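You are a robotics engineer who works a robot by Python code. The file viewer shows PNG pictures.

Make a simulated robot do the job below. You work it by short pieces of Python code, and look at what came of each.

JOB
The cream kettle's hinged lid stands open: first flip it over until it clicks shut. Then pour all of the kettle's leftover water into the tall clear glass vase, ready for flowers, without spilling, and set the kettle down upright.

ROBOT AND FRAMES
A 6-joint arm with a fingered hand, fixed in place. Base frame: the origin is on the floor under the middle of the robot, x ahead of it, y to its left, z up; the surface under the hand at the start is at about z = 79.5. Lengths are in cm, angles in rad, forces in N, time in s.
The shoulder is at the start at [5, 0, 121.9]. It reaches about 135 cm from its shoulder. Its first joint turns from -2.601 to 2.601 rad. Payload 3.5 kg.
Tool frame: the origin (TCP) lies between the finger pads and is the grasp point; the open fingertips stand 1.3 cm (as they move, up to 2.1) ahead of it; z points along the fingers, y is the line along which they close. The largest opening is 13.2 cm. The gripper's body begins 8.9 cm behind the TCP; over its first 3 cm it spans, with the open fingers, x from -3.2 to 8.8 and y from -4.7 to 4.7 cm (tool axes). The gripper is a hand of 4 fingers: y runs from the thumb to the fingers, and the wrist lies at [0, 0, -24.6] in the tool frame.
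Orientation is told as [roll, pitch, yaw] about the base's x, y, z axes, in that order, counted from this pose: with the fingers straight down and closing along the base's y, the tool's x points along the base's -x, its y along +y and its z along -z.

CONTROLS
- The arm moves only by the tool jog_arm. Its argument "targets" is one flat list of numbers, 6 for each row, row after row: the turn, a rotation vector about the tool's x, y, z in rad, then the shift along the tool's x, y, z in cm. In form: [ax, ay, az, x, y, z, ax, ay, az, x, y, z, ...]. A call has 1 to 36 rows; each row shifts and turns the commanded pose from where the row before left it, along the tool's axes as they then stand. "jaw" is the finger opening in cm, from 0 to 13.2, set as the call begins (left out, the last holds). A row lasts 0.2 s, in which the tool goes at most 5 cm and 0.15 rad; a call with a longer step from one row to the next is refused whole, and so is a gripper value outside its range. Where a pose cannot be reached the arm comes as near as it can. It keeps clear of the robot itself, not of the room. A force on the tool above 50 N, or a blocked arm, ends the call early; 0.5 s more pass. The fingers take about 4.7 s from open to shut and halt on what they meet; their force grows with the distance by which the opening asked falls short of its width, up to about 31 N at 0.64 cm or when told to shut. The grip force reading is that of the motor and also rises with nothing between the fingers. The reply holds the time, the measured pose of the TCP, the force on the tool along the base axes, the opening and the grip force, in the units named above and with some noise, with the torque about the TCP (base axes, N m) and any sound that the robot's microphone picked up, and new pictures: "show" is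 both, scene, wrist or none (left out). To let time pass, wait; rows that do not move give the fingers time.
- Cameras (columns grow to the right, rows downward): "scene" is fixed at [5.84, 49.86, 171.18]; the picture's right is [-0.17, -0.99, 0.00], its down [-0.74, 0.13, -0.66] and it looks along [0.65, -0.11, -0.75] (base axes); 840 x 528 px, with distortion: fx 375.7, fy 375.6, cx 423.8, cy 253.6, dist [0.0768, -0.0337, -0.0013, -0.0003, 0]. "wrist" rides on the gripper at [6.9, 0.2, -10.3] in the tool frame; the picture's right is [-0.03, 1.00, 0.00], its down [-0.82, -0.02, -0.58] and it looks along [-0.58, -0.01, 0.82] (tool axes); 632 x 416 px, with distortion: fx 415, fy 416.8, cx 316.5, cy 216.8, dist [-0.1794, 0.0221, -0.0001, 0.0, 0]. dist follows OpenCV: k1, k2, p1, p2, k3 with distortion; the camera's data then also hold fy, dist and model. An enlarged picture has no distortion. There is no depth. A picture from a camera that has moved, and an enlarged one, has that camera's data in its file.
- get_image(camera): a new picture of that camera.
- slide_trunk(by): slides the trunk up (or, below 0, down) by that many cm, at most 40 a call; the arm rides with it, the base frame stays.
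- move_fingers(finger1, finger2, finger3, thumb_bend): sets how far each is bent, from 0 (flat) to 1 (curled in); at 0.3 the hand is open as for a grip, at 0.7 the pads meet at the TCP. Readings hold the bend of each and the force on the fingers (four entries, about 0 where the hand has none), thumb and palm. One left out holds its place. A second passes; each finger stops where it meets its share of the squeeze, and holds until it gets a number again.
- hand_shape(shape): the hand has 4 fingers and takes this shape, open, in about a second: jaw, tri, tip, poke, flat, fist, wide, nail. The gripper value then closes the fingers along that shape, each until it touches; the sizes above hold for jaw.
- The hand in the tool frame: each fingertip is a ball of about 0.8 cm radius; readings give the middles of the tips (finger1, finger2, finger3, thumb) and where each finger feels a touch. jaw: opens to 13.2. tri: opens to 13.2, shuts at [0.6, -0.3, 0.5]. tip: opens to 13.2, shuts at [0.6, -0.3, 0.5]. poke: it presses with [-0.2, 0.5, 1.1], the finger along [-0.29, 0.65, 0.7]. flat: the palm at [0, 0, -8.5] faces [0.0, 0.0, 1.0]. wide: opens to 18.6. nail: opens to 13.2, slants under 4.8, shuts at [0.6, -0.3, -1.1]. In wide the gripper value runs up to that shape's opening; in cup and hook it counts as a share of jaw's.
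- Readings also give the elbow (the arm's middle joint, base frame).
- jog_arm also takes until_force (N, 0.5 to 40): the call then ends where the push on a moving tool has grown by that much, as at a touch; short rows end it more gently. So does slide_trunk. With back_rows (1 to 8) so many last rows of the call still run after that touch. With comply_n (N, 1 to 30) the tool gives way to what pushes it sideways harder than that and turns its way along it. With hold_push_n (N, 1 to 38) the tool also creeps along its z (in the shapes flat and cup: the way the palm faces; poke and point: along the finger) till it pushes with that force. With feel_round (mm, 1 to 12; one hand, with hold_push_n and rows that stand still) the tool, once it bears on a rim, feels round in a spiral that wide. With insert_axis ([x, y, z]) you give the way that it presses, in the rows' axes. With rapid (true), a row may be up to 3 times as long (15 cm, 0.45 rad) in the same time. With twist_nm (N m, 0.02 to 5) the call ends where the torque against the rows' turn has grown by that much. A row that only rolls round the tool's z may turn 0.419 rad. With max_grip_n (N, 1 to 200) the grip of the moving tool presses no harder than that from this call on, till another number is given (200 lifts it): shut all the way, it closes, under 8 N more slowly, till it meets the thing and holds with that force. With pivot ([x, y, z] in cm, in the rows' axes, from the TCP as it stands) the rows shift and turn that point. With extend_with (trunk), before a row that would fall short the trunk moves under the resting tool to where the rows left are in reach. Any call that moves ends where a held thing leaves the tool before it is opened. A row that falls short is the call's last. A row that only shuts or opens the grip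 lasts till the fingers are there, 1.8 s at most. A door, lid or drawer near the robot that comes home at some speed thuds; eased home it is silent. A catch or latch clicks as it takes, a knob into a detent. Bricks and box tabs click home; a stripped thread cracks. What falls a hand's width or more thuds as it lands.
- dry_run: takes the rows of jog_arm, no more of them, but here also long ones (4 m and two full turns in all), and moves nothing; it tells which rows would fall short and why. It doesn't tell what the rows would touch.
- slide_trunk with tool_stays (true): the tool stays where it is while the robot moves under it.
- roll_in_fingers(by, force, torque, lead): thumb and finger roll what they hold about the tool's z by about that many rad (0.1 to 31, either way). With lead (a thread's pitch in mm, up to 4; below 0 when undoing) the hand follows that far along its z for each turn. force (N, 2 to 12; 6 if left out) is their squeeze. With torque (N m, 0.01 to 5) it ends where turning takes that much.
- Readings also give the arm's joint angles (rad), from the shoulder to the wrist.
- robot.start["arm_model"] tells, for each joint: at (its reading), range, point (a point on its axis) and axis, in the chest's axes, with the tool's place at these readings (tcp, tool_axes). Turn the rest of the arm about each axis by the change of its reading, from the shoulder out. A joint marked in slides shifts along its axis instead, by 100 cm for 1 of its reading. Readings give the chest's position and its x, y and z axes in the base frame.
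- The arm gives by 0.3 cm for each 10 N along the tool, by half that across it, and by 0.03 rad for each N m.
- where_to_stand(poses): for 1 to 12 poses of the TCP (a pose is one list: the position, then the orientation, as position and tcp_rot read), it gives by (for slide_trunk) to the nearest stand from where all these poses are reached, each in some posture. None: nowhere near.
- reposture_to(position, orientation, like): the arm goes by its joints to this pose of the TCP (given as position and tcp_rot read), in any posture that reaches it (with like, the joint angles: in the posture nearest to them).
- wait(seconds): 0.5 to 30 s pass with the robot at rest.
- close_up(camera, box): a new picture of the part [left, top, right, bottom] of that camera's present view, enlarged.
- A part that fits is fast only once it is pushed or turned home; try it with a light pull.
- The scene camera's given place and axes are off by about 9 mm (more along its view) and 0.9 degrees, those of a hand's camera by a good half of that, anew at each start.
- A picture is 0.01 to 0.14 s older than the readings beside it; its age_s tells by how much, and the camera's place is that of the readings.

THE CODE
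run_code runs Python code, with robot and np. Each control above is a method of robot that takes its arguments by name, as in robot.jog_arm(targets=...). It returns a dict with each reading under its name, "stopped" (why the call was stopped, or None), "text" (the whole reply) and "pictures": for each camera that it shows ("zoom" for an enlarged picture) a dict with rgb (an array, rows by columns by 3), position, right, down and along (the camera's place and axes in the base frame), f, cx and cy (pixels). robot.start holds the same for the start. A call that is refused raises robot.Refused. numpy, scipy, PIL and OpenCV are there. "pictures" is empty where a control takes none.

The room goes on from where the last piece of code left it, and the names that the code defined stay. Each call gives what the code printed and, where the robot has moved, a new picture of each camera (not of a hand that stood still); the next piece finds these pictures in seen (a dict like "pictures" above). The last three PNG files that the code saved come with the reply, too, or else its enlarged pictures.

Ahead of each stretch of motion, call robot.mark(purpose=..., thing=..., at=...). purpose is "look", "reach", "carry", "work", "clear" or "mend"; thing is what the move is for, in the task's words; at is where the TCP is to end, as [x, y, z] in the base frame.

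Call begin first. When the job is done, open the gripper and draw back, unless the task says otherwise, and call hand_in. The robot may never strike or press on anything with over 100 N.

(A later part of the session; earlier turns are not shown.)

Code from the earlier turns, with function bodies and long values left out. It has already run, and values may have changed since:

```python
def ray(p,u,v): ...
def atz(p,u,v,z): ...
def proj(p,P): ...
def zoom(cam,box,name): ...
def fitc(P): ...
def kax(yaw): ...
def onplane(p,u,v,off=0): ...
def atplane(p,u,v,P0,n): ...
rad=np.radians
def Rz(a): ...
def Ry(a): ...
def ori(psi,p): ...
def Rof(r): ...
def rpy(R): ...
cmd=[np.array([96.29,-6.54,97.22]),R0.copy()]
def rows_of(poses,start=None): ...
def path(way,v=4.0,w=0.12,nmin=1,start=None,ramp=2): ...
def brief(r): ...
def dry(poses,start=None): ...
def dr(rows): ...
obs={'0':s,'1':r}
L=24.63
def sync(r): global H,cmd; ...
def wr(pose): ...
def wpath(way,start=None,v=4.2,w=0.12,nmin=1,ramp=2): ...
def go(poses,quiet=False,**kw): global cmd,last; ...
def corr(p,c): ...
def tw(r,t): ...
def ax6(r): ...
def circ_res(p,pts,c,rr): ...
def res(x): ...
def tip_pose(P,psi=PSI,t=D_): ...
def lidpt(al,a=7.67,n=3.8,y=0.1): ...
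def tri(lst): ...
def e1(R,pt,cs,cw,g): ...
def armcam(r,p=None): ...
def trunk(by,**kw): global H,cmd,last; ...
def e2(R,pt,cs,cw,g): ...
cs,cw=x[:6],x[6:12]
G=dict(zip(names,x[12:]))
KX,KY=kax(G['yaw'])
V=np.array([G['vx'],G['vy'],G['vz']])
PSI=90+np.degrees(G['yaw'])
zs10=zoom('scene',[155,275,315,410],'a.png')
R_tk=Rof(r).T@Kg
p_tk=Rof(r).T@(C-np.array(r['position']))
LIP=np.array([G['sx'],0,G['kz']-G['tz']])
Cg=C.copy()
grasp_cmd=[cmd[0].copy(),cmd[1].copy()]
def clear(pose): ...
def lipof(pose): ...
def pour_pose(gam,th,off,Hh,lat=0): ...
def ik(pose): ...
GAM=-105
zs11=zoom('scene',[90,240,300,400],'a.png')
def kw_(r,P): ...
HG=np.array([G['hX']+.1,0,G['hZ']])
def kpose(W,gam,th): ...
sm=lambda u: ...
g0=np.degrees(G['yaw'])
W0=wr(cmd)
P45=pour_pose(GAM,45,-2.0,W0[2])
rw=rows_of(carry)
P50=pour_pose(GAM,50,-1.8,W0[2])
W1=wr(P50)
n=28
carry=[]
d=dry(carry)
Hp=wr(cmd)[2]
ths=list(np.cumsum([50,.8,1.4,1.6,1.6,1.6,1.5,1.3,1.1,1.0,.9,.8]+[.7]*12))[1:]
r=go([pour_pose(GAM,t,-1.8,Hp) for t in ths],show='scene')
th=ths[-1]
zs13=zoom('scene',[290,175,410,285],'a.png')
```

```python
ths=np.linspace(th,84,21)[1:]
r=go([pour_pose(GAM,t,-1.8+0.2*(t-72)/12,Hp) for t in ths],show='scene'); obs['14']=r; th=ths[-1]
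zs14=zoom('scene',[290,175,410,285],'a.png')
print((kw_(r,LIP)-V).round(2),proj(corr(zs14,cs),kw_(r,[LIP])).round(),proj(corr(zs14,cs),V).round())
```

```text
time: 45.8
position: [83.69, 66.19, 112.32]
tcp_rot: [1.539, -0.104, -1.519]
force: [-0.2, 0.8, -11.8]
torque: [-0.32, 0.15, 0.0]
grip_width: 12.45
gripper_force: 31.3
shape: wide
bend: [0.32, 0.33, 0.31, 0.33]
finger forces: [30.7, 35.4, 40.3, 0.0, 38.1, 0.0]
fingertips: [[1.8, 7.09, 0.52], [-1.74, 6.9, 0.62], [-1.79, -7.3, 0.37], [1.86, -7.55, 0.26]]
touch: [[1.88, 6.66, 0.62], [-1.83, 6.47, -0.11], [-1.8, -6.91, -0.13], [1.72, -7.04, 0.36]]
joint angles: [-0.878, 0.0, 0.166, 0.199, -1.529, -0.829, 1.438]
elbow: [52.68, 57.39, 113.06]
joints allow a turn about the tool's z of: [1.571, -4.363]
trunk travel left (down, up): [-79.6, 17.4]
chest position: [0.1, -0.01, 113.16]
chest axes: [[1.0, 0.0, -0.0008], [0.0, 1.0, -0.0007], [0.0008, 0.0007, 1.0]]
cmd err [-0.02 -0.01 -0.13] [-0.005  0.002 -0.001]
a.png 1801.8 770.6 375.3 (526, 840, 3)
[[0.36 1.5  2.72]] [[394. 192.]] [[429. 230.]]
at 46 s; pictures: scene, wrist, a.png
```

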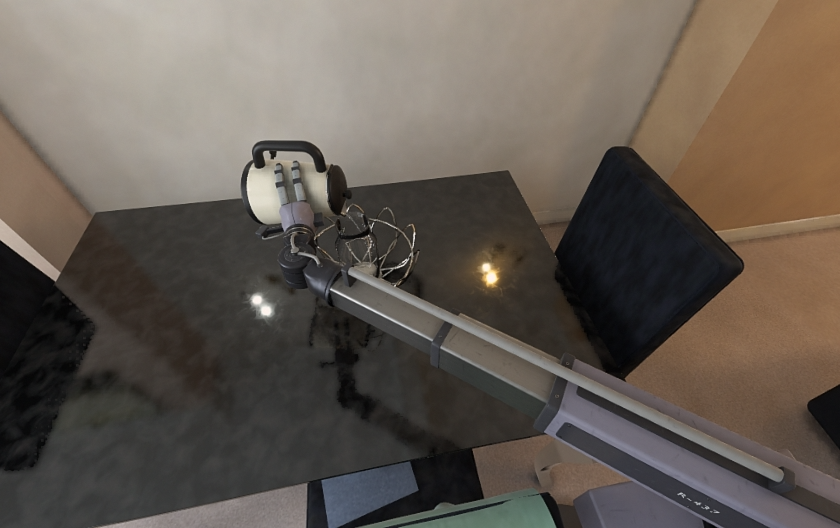

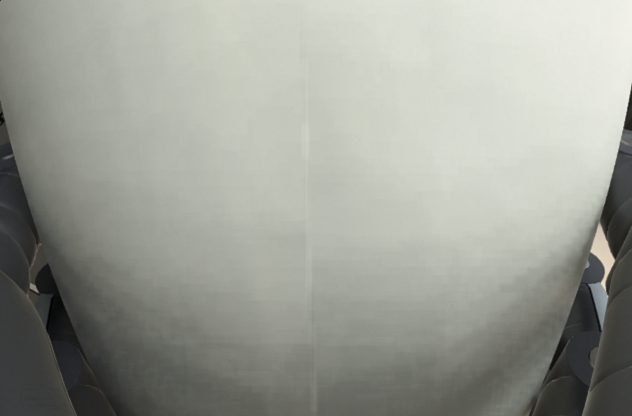

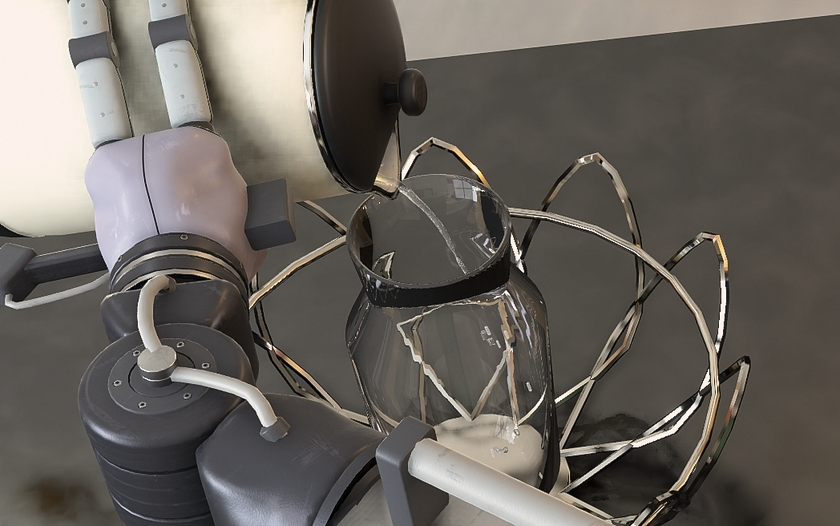

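```python
ths=np.linspace(th,100,31)[1:]
r=go([pour_pose(GAM,t,-1.7,Hp) for t in ths],show='scene'); obs['15']=r; th=ths[-1]
zs15=zoom('scene',[290,175,410,285],'a.png')
print((kw_(r,LIP)-V).round(2),proj(corr(zs15,cs),kw_(r,[LIP])).round(),proj(corr(zs15,cs),V).round())
```

```text
time: 54.9
position: [83.22, 64.25, 114.41]
tcp_rot: [1.626, 0.171, -1.509]
force: [0.4, 0.8, -8.7]
torque: [-0.16, 0.1, -0.01]
grip_width: 12.42
gripper_force: 31.3
shape: wide
bend: [0.32, 0.33, 0.31, 0.33]
finger forces: [30.9, 36.5, 40.0, 0.0, 37.3, 0.0]
fingertips: [[1.72, 7.26, 0.55], [-1.74, 6.9, 0.62], [-1.79, -7.3, 0.37], [1.86, -7.55, 0.26]]
touch: [[1.91, 6.63, 0.64], [-1.76, 6.46, -0.14], [-1.82, -6.87, -0.11], [1.84, -7.14, 0.39]]
joint angles: [-0.866, 0.0, 0.157, 0.188, -1.646, -0.815, 1.794]
elbow: [52.07, 55.09, 112.99]
joints allow a turn about the tool's z of: [1.222, -4.712]
trunk travel left (down, up): [-79.6, 17.4]
chest position: [0.09, -0.02, 113.16]
chest axes: [[1.0, 0.0, -0.0006], [0.0, 1.0, -0.0006], [0.0006, 0.0006, 1.0]]
cmd err [ 0.09  0.22 -0.14] [0.004 0.002 0.007]
a.png 1801.8 770.6 375.3 (526, 840, 3)
[[0.56 1.9  2.22]] [[388. 197.]] [[429. 230.]]
at 55 s; pictures: scene, wrist, a.png
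```

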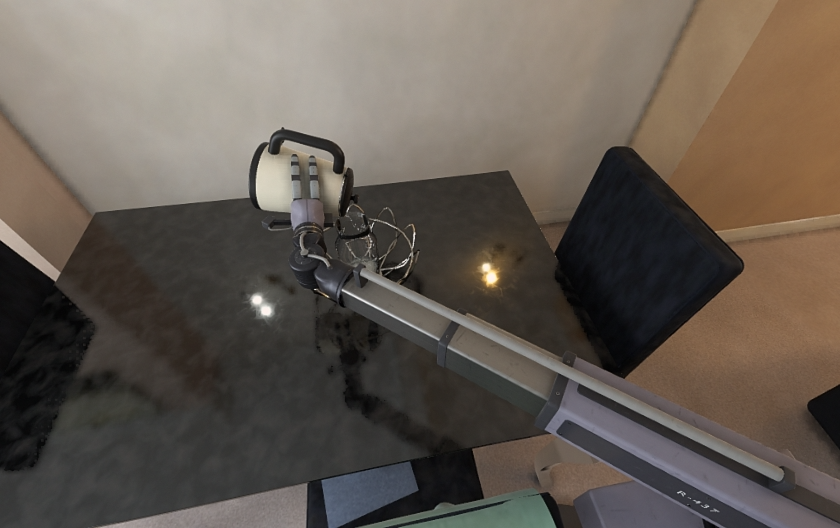

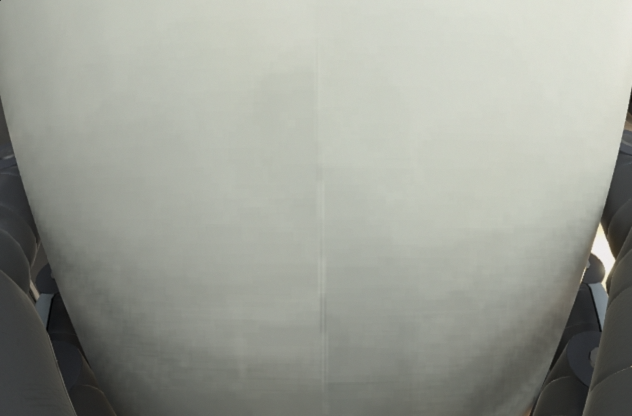

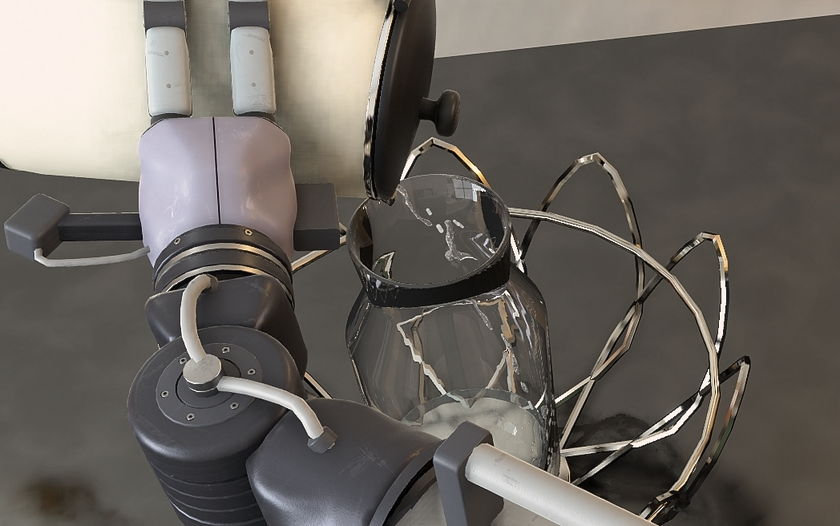

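```python
ths=th+(120-th)*np.cumsum(np.r_[np.linspace(.5,1.3,18),1.0,.5])/np.sum(np.r_[np.linspace(.5,1.3,18),1.0,.5])
r=go([pour_pose(GAM,t,-1.7+0.3*(t-100)/20,Hp) for t in ths],show='scene',quiet=True); th=ths[-1]
zoom('scene',[305,185,405,275],'a.png')
r=robot.wait(seconds=2); last=r; brief(r); obs['16']=r
zs16=zoom('scene',[305,185,405,275],'b.png')
print((kw_(r,LIP)-V).round(2))
```

```text
a.png 2201.2 820.3 400.5 (526, 840, 3)
time: 64.3
position: [82.15, 60.27, 116.85]
tcp_rot: [1.746, 0.497, -1.471]
force: [0.0, 0.6, -8.6]
mean force: [0.19, -0.06, -9.01]
torque: [-0.08, 0.1, 0.02]
grip_width: 12.41
gripper_force: 31.0
shape: wide
bend: [0.31, 0.33, 0.31, 0.33]
finger forces: [31.1, 36.8, 40.0, 0.0, 36.8, 0.0]
fingertips: [[1.72, 7.26, 0.55], [-1.74, 6.9, 0.62], [-1.79, -7.3, 0.37], [1.86, -7.55, 0.26]]
touch: [[1.98, 6.8, 0.56], [-1.78, 6.48, -0.19], [-1.76, -6.93, -0.09], [1.85, -7.11, 0.58]]
joint angles: [-0.848, 0.0, 0.143, 0.175, -1.778, -0.843, 2.213]
elbow: [51.06, 52.41, 112.88]
trunk travel left (down, up): [-79.6, 17.4]
chest position: [0.03, 0.03, 113.24]
chest axes: [[1.0, 0.0, -0.0007], [0.0, 1.0, -0.0005], [0.0007, 0.0005, 1.0]]
b.png 2201.2 820.3 400.5 (526, 840, 3)
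[[0.42 1.51 2.63]]
at 64 s; pictures: scene, wrist, a.png, b.png
```

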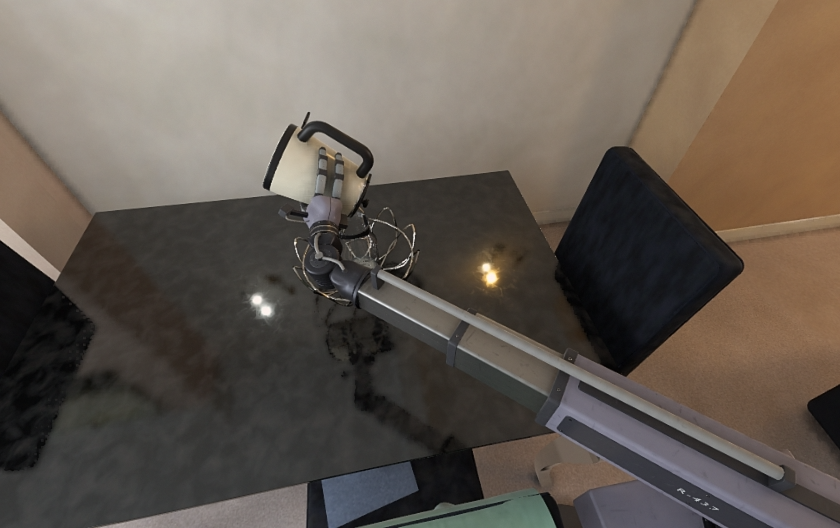

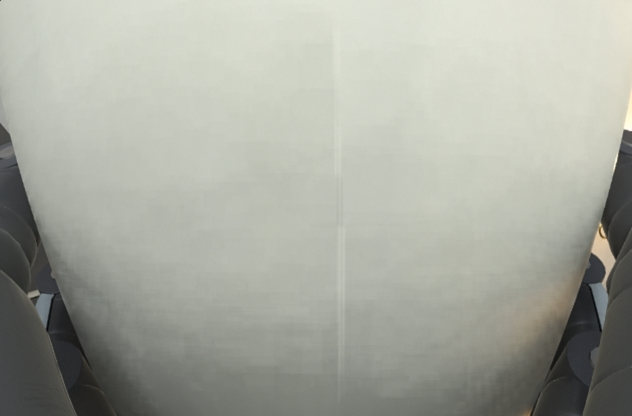

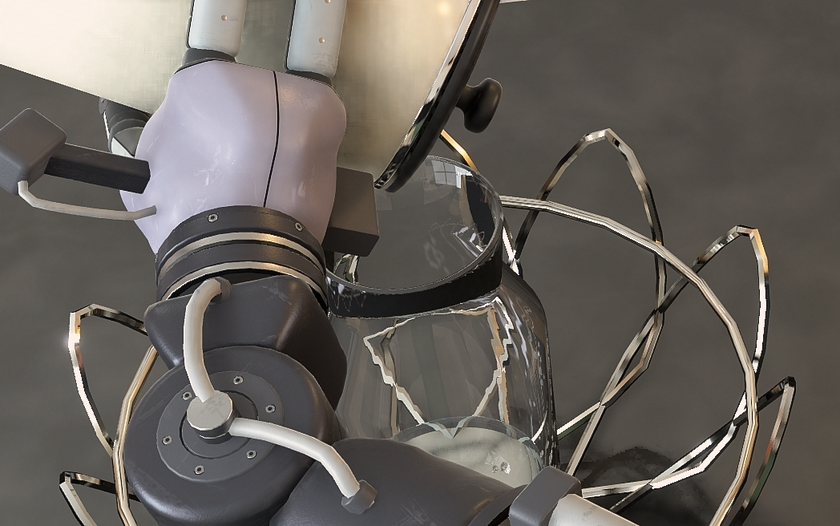

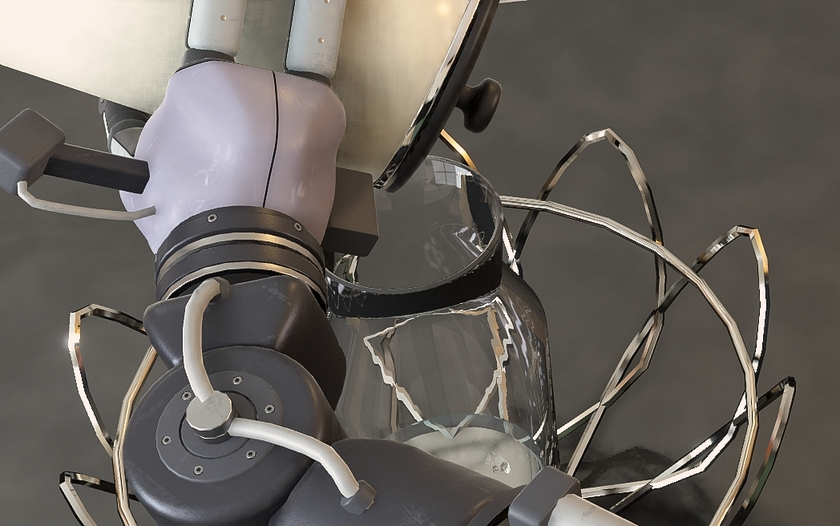

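```python
Wh=wr(grasp_cmd); n=32; back=[]
for i in range(1,n+1):
    t=120*(1-sm(i/n)); u=sm((i/n-0.25)/0.72)
    Wa=wr(pour_pose(GAM,max(t,50),-1.4,Hp)); Wc=Wa*(1-u)+Wh*u
    back.append(kpose(Wc,GAM+(g0-GAM)*u,t))
cl=np.min([clear(P) for P in back],axis=0); print(cl, max(ik(P)[0] for P in back))
rw=rows_of(back); print(np.linalg.norm(rw[:,:3],axis=1).max(),np.linalg.norm(rw[:,3:],axis=1).max())
d=dry(back)
if 'every row' in d['text'] and cl.min()>2.5 and np.linalg.norm(rw[:,:3],axis=1).max()<.148:
    robot.mark(purpose='carry',thing="cream kettle",at=[float(a) for a in grasp_cmd[0]])
    r=go(back,show='scene'); obs['17']=r
    zs17=zoom('scene',[90,230,300,400],'a.png')
    print(proj(corr(zs17,cs),kw_(r,[LIP,HG,[-12.5,0,3.8]])).round(), kw_(r,[0,0,0])-Cg, (Rof(r)@R_tk)[:,2])
    zv17=zoom('scene',[287,200,427,305],'b.png')
```

```text
[2.9 4.8 9.3 8.8] 51.71
0.14622537888285764 2.5288877425675524
every row is in reach
fingertips at the last pose, as now bent (base frame): [[53.0, 90.6, 103.8], [53.5, 91.8, 107.2], [67.6, 90.0, 107.2], [67.7, 88.8, 103.8]]
time: 71.6
position: [60.11, 89.81, 105.6]
tcp_rot: [0.022, -1.268, 1.438]
force: [0.1, 0.1, -9.0]
torque: [-0.08, -0.19, 0.01]
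grip_width: 12.36
gripper_force: 31.1
shape: wide
bend: [0.31, 0.33, 0.31, 0.33]
finger forces: [32.6, 37.9, 36.6, 0.0, 34.3, 0.0]
fingertips: [[1.72, 7.26, 0.55], [-1.79, 7.04, 0.51], [-1.84, -7.21, 0.45], [1.81, -7.53, 0.44]]
touch: [[1.88, 6.79, 0.62], [-1.85, 6.49, -0.23], [-1.84, -6.73, -0.11], [1.95, -7.11, 0.46]]
joint angles: [-0.902, 0.0, 0.169, 0.197, 1.04, -0.628, -2.691]
elbow: [51.16, 58.48, 113.04]
joints allow a turn about the tool's z of: [5.585, -0.175]
trunk travel left (down, up): [-79.6, 17.4]
chest position: [0.11, 0.08, 112.98]
chest axes: [[1.0, 0.0, -0.0005], [0.0, 1.0, -0.0007], [0.0005, 0.0007, 1.0]]
cmd err [-0.19 -0.06  0.02] [0.011 0.004 0.005]
a.png 1179.1 1115.1 73.2 (526, 840, 3)
[[347.  39.]
 [254. 215.]
 [342. 441.]] [[-0.20051275  0.23623804 15.91393446]] [ 0.00386652 -0.01056234  0.99993674]
b.png 1884.8 751.6 268.2 (526, 840, 3)
at 72 s; pictures: scene, wrist, a.png, b.png
```

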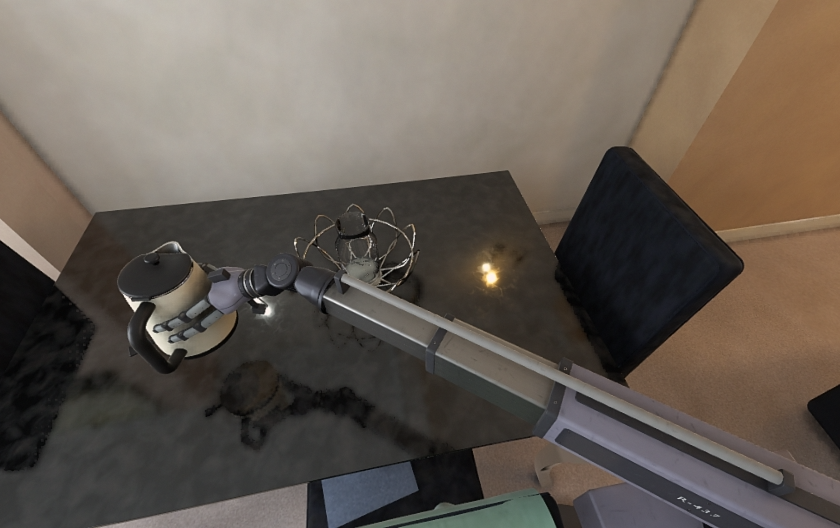

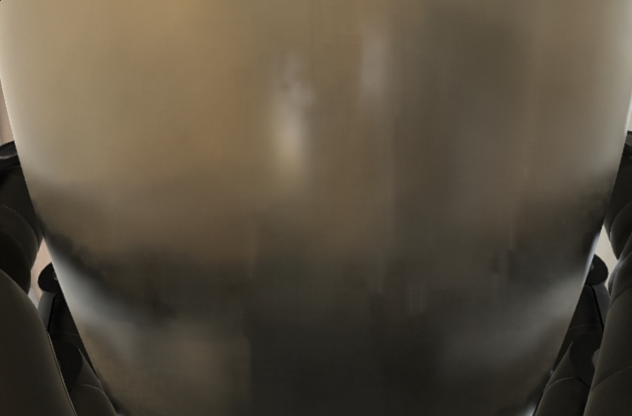

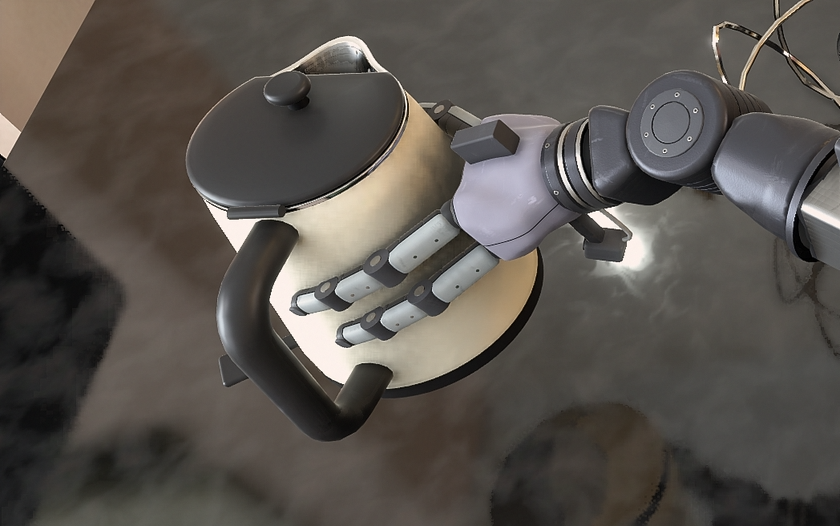

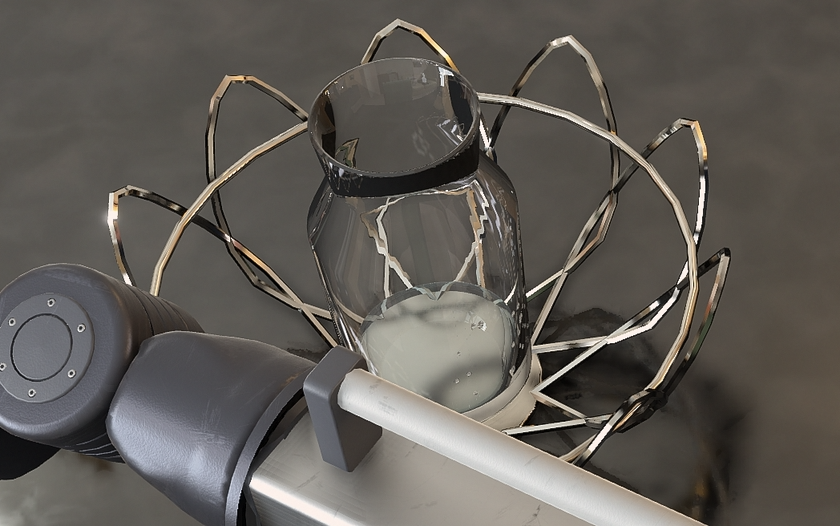

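```python
r=trunk(-14.7)
print(kw_(r,[0,0,0])-Cg)
r=trunk(-1.7,until_force=5); obs['18']=r
print(kw_(r,[0,0,0])-Cg)
```

```text
time: 76.4
position: [60.16, 89.89, 90.9]
tcp_rot: [0.022, -1.262, 1.436]
force: [0.1, 0.1, -8.1]
torque: [-0.07, -0.2, 0.0]
grip_width: 12.33
gripper_force: 31.1
shape: wide
bend: [0.31, 0.33, 0.31, 0.33]
finger forces: [32.7, 38.5, 37.1, 0.0, 34.7, 0.0]
fingertips: [[1.72, 7.26, 0.55], [-1.79, 7.04, 0.51], [-1.84, -7.21, 0.45], [1.81, -7.53, 0.44]]
touch: [[1.85, 6.75, 0.67], [-1.87, 6.5, -0.24], [-1.79, -6.76, -0.1], [1.84, -7.15, 0.46]]
joint angles: [-0.902, 0.0, 0.171, 0.197, 1.033, -0.63, -2.686]
elbow: [51.5, 58.57, 98.36]
trunk travel left (down, up): [-64.9, 32.1]
chest position: [0.04, 0.04, 98.41]
chest axes: [[1.0, 0.0, -0.0005], [0.0, 1.0, -0.0008], [0.0005, 0.0008, 1.0]]
cmd err [-0.14  0.02  0.07] [0.005 0.005 0.003]
[[-0.15764174  0.25663917  1.21127928]]
time: 78.0
position: [60.11, 89.85, 89.69]
tcp_rot: [0.021, -1.256, 1.44]
force: [0.1, -0.2, -3.3]
torque: [-0.35, -0.22, -0.03]
grip_width: 12.31
gripper_force: 31.1
shape: wide
bend: [0.31, 0.33, 0.31, 0.33]
finger forces: [32.8, 39.3, 37.7, 0.1, 35.1, 0.0]
fingertips: [[1.72, 7.26, 0.55], [-1.79, 7.04, 0.51], [-1.84, -7.21, 0.45], [1.82, -7.45, 0.28]]
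touch: [[1.8, 6.79, 0.62], [-1.81, 6.46, -0.11], [-1.78, -6.87, -0.08], [1.79, -7.11, 0.61]]
joint angles: [-0.902, 0.0, 0.171, 0.197, 1.023, -0.632, -2.677]
elbow: [51.47, 58.82, 97.28]
trunk travel left (down, up): [-63.7, 33.3]
chest position: [-0.07, 0.07, 97.39]
chest axes: [[1.0, 0.0, -0.0002], [0.0, 1.0, -0.0003], [0.0002, 0.0003, 1.0]]
stopped: the force on the tool changed by as much as was asked; the commanded pose is now the measured one
cmd err [-0.19 -0.02 -0.12] [-0.001  0.005  0.006]
[[-0.21368816  0.15702169 -0.00100734]]
at 78 s; pictures: scene, wrist
```

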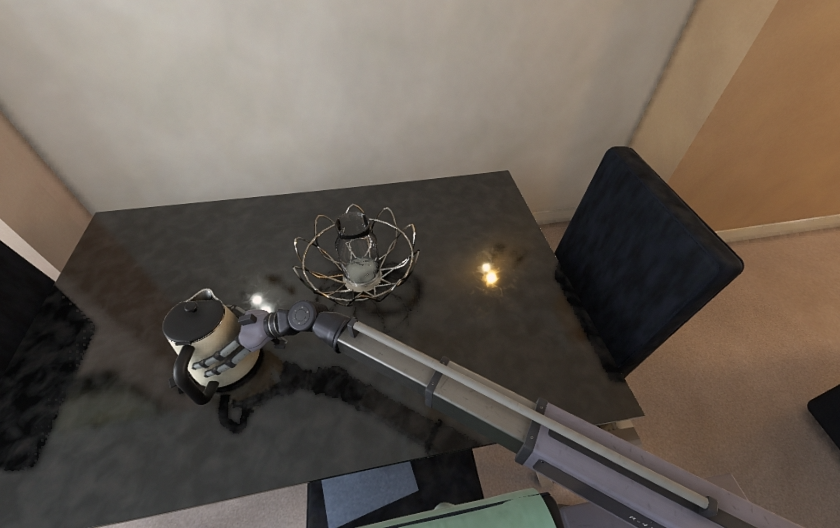

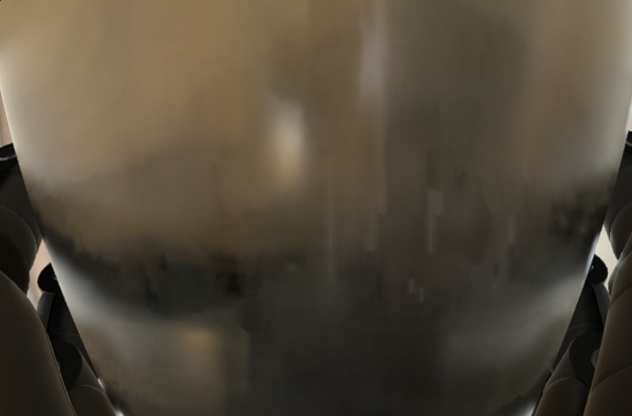

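```python
sync(r)
Wn=wr(cmd); Re=ori(PSI-6,18)
out=wpath([(Wn-5*KY,cmd[1]),((50.5,50.0),Re)],v=2.2,w=.05,ramp=3)
robot.mark(purpose='clear',thing="cream kettle",at=[float(a) for a in out[-1][0]])
r=go([tuple(cmd)],jaw=16.2)
if r['grip_width']>15.5 and max(r['finger forces'])<1:
    d=dry(out)
    if 'every row' in d['text']:
        r=go(out,show='both')
zoom('scene',[140,275,290,420],'a.png'); zoom('scene',[270,190,450,345],'b.png'); zoom('wrist',[200,150,520,360],'c.png');
```

```text
wrist [57.57 66.57 97.31] H 97.39
time: 80.6
position: [60.35, 89.99, 89.97]
tcp_rot: [0.02, -1.262, 1.441]
force: [-0.2, -0.5, -0.5]
mean force: [0.14, 0.63, 1.26]
torque: [-0.03, -0.01, 0.02]
grip_width: 16.52
gripper_force: 0.0
shape: wide
bend: [0.16, 0.16, 0.16, 0.05]
finger forces: [0.0, 0.0, 0.0, 0.0, 0.1, 0.0]
fingertips: [[1.84, 8.87, -0.57], [-1.85, 8.95, -0.5], [-1.8, -8.9, -0.46], [1.88, -8.83, -0.55]]
joint angles: [-0.902, 0.0, 0.171, 0.197, 1.028, -0.63, -2.683]
elbow: [51.47, 58.82, 97.28]
joints allow a turn about the tool's z of: [5.585, -0.175]
trunk travel left (down, up): [-63.8, 33.2]
chest position: [-0.08, 0.05, 97.39]
chest axes: [[1.0, 0.0, 0.0], [0.0, 1.0, 0.0], [0.0, 0.0, 1.0]]
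cmd err [0.24 0.14 0.2 ] [ 0.006 -0.001  0.   ]
every row is in reach
fingertips at the last pose, as now bent (base frame): [[46.9, 73.9, 88.1], [47.1, 75.0, 91.5], [64.5, 71.0, 91.5], [64.2, 69.9, 87.9]]
time: 83.6
position: [55.86, 72.9, 89.86]
tcp_rot: [0.003, -1.261, 1.343]
force: [-0.4, 0.3, -0.6]
torque: [0.0, 0.04, -0.01]
grip_width: 16.51
gripper_force: 0.0
shape: wide
bend: [0.16, 0.16, 0.16, 0.05]
finger forces: [0.0, 0.0, 0.0, 0.1, 0.1, 0.0]
fingertips: [[1.84, 8.87, -0.57], [-1.85, 8.95, -0.5], [-1.8, -8.9, -0.46], [1.88, -8.83, -0.55]]
joint angles: [-0.833, 0.0, 0.086, 0.112, 0.997, -0.592, -2.648]
elbow: [43.69, 42.5, 97.21]
joints allow a turn about the tool's z of: [0.0, 0.0]
trunk travel left (down, up): [-63.8, 33.2]
chest position: [-0.08, 0.05, 97.39]
chest axes: [[1.0, 0.0, 0.0], [0.0, 1.0, 0.0], [0.0, 0.0, 1.0]]
cmd err [0.14 0.06 0.08] [ 0.004 -0.    -0.   ]
a.png 1387.4 1169.7 -77.5 (526, 840, 3)
b.png 1279.2 634.0 215.7 (526, 840, 3)
c.png 770.4 224.9 130.0 (415, 632, 3)
at 84 s; pictures: scene, wrist, a.png, b.png, c.png
```

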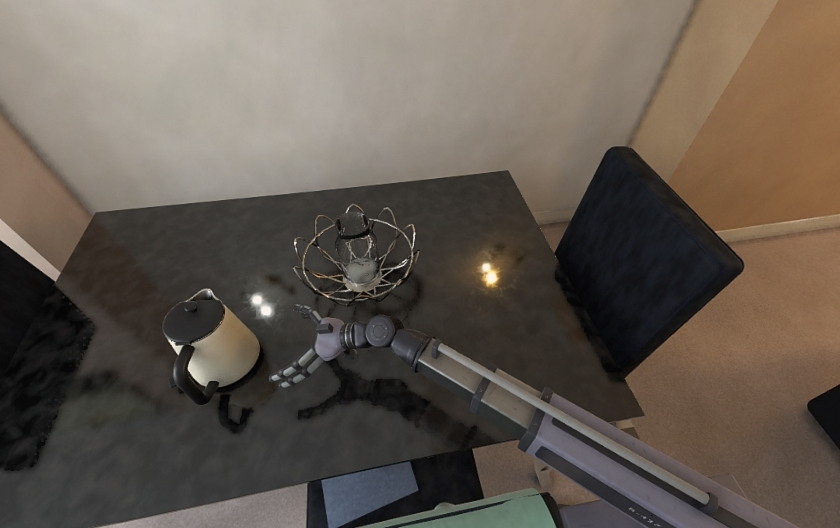

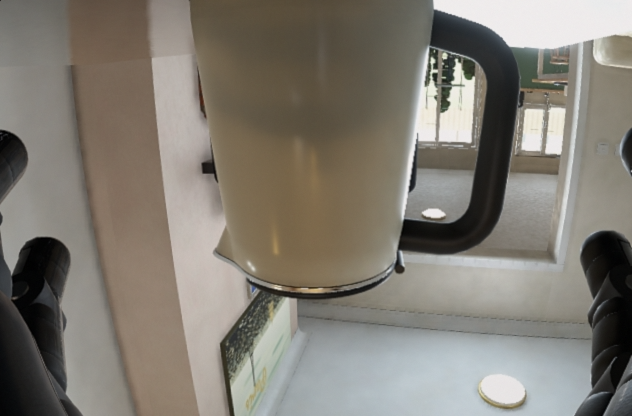

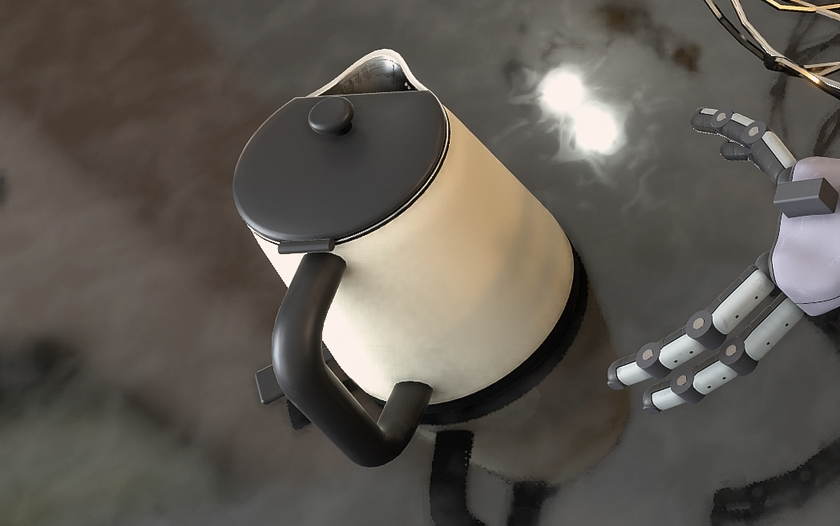

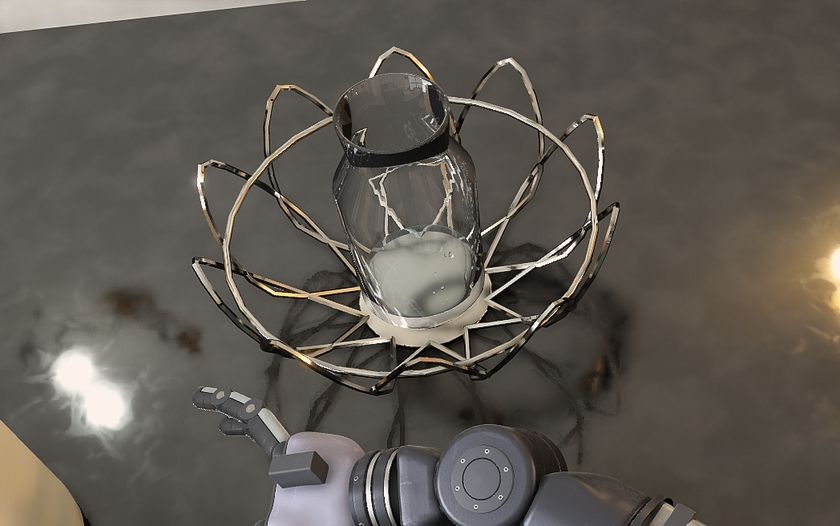

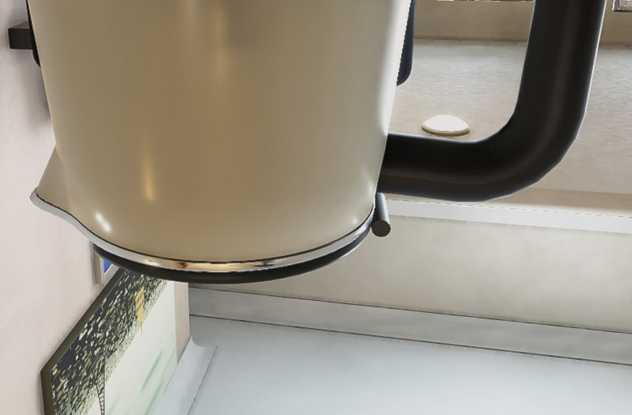

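Request:
hand_in()

```text
Handed in.
```

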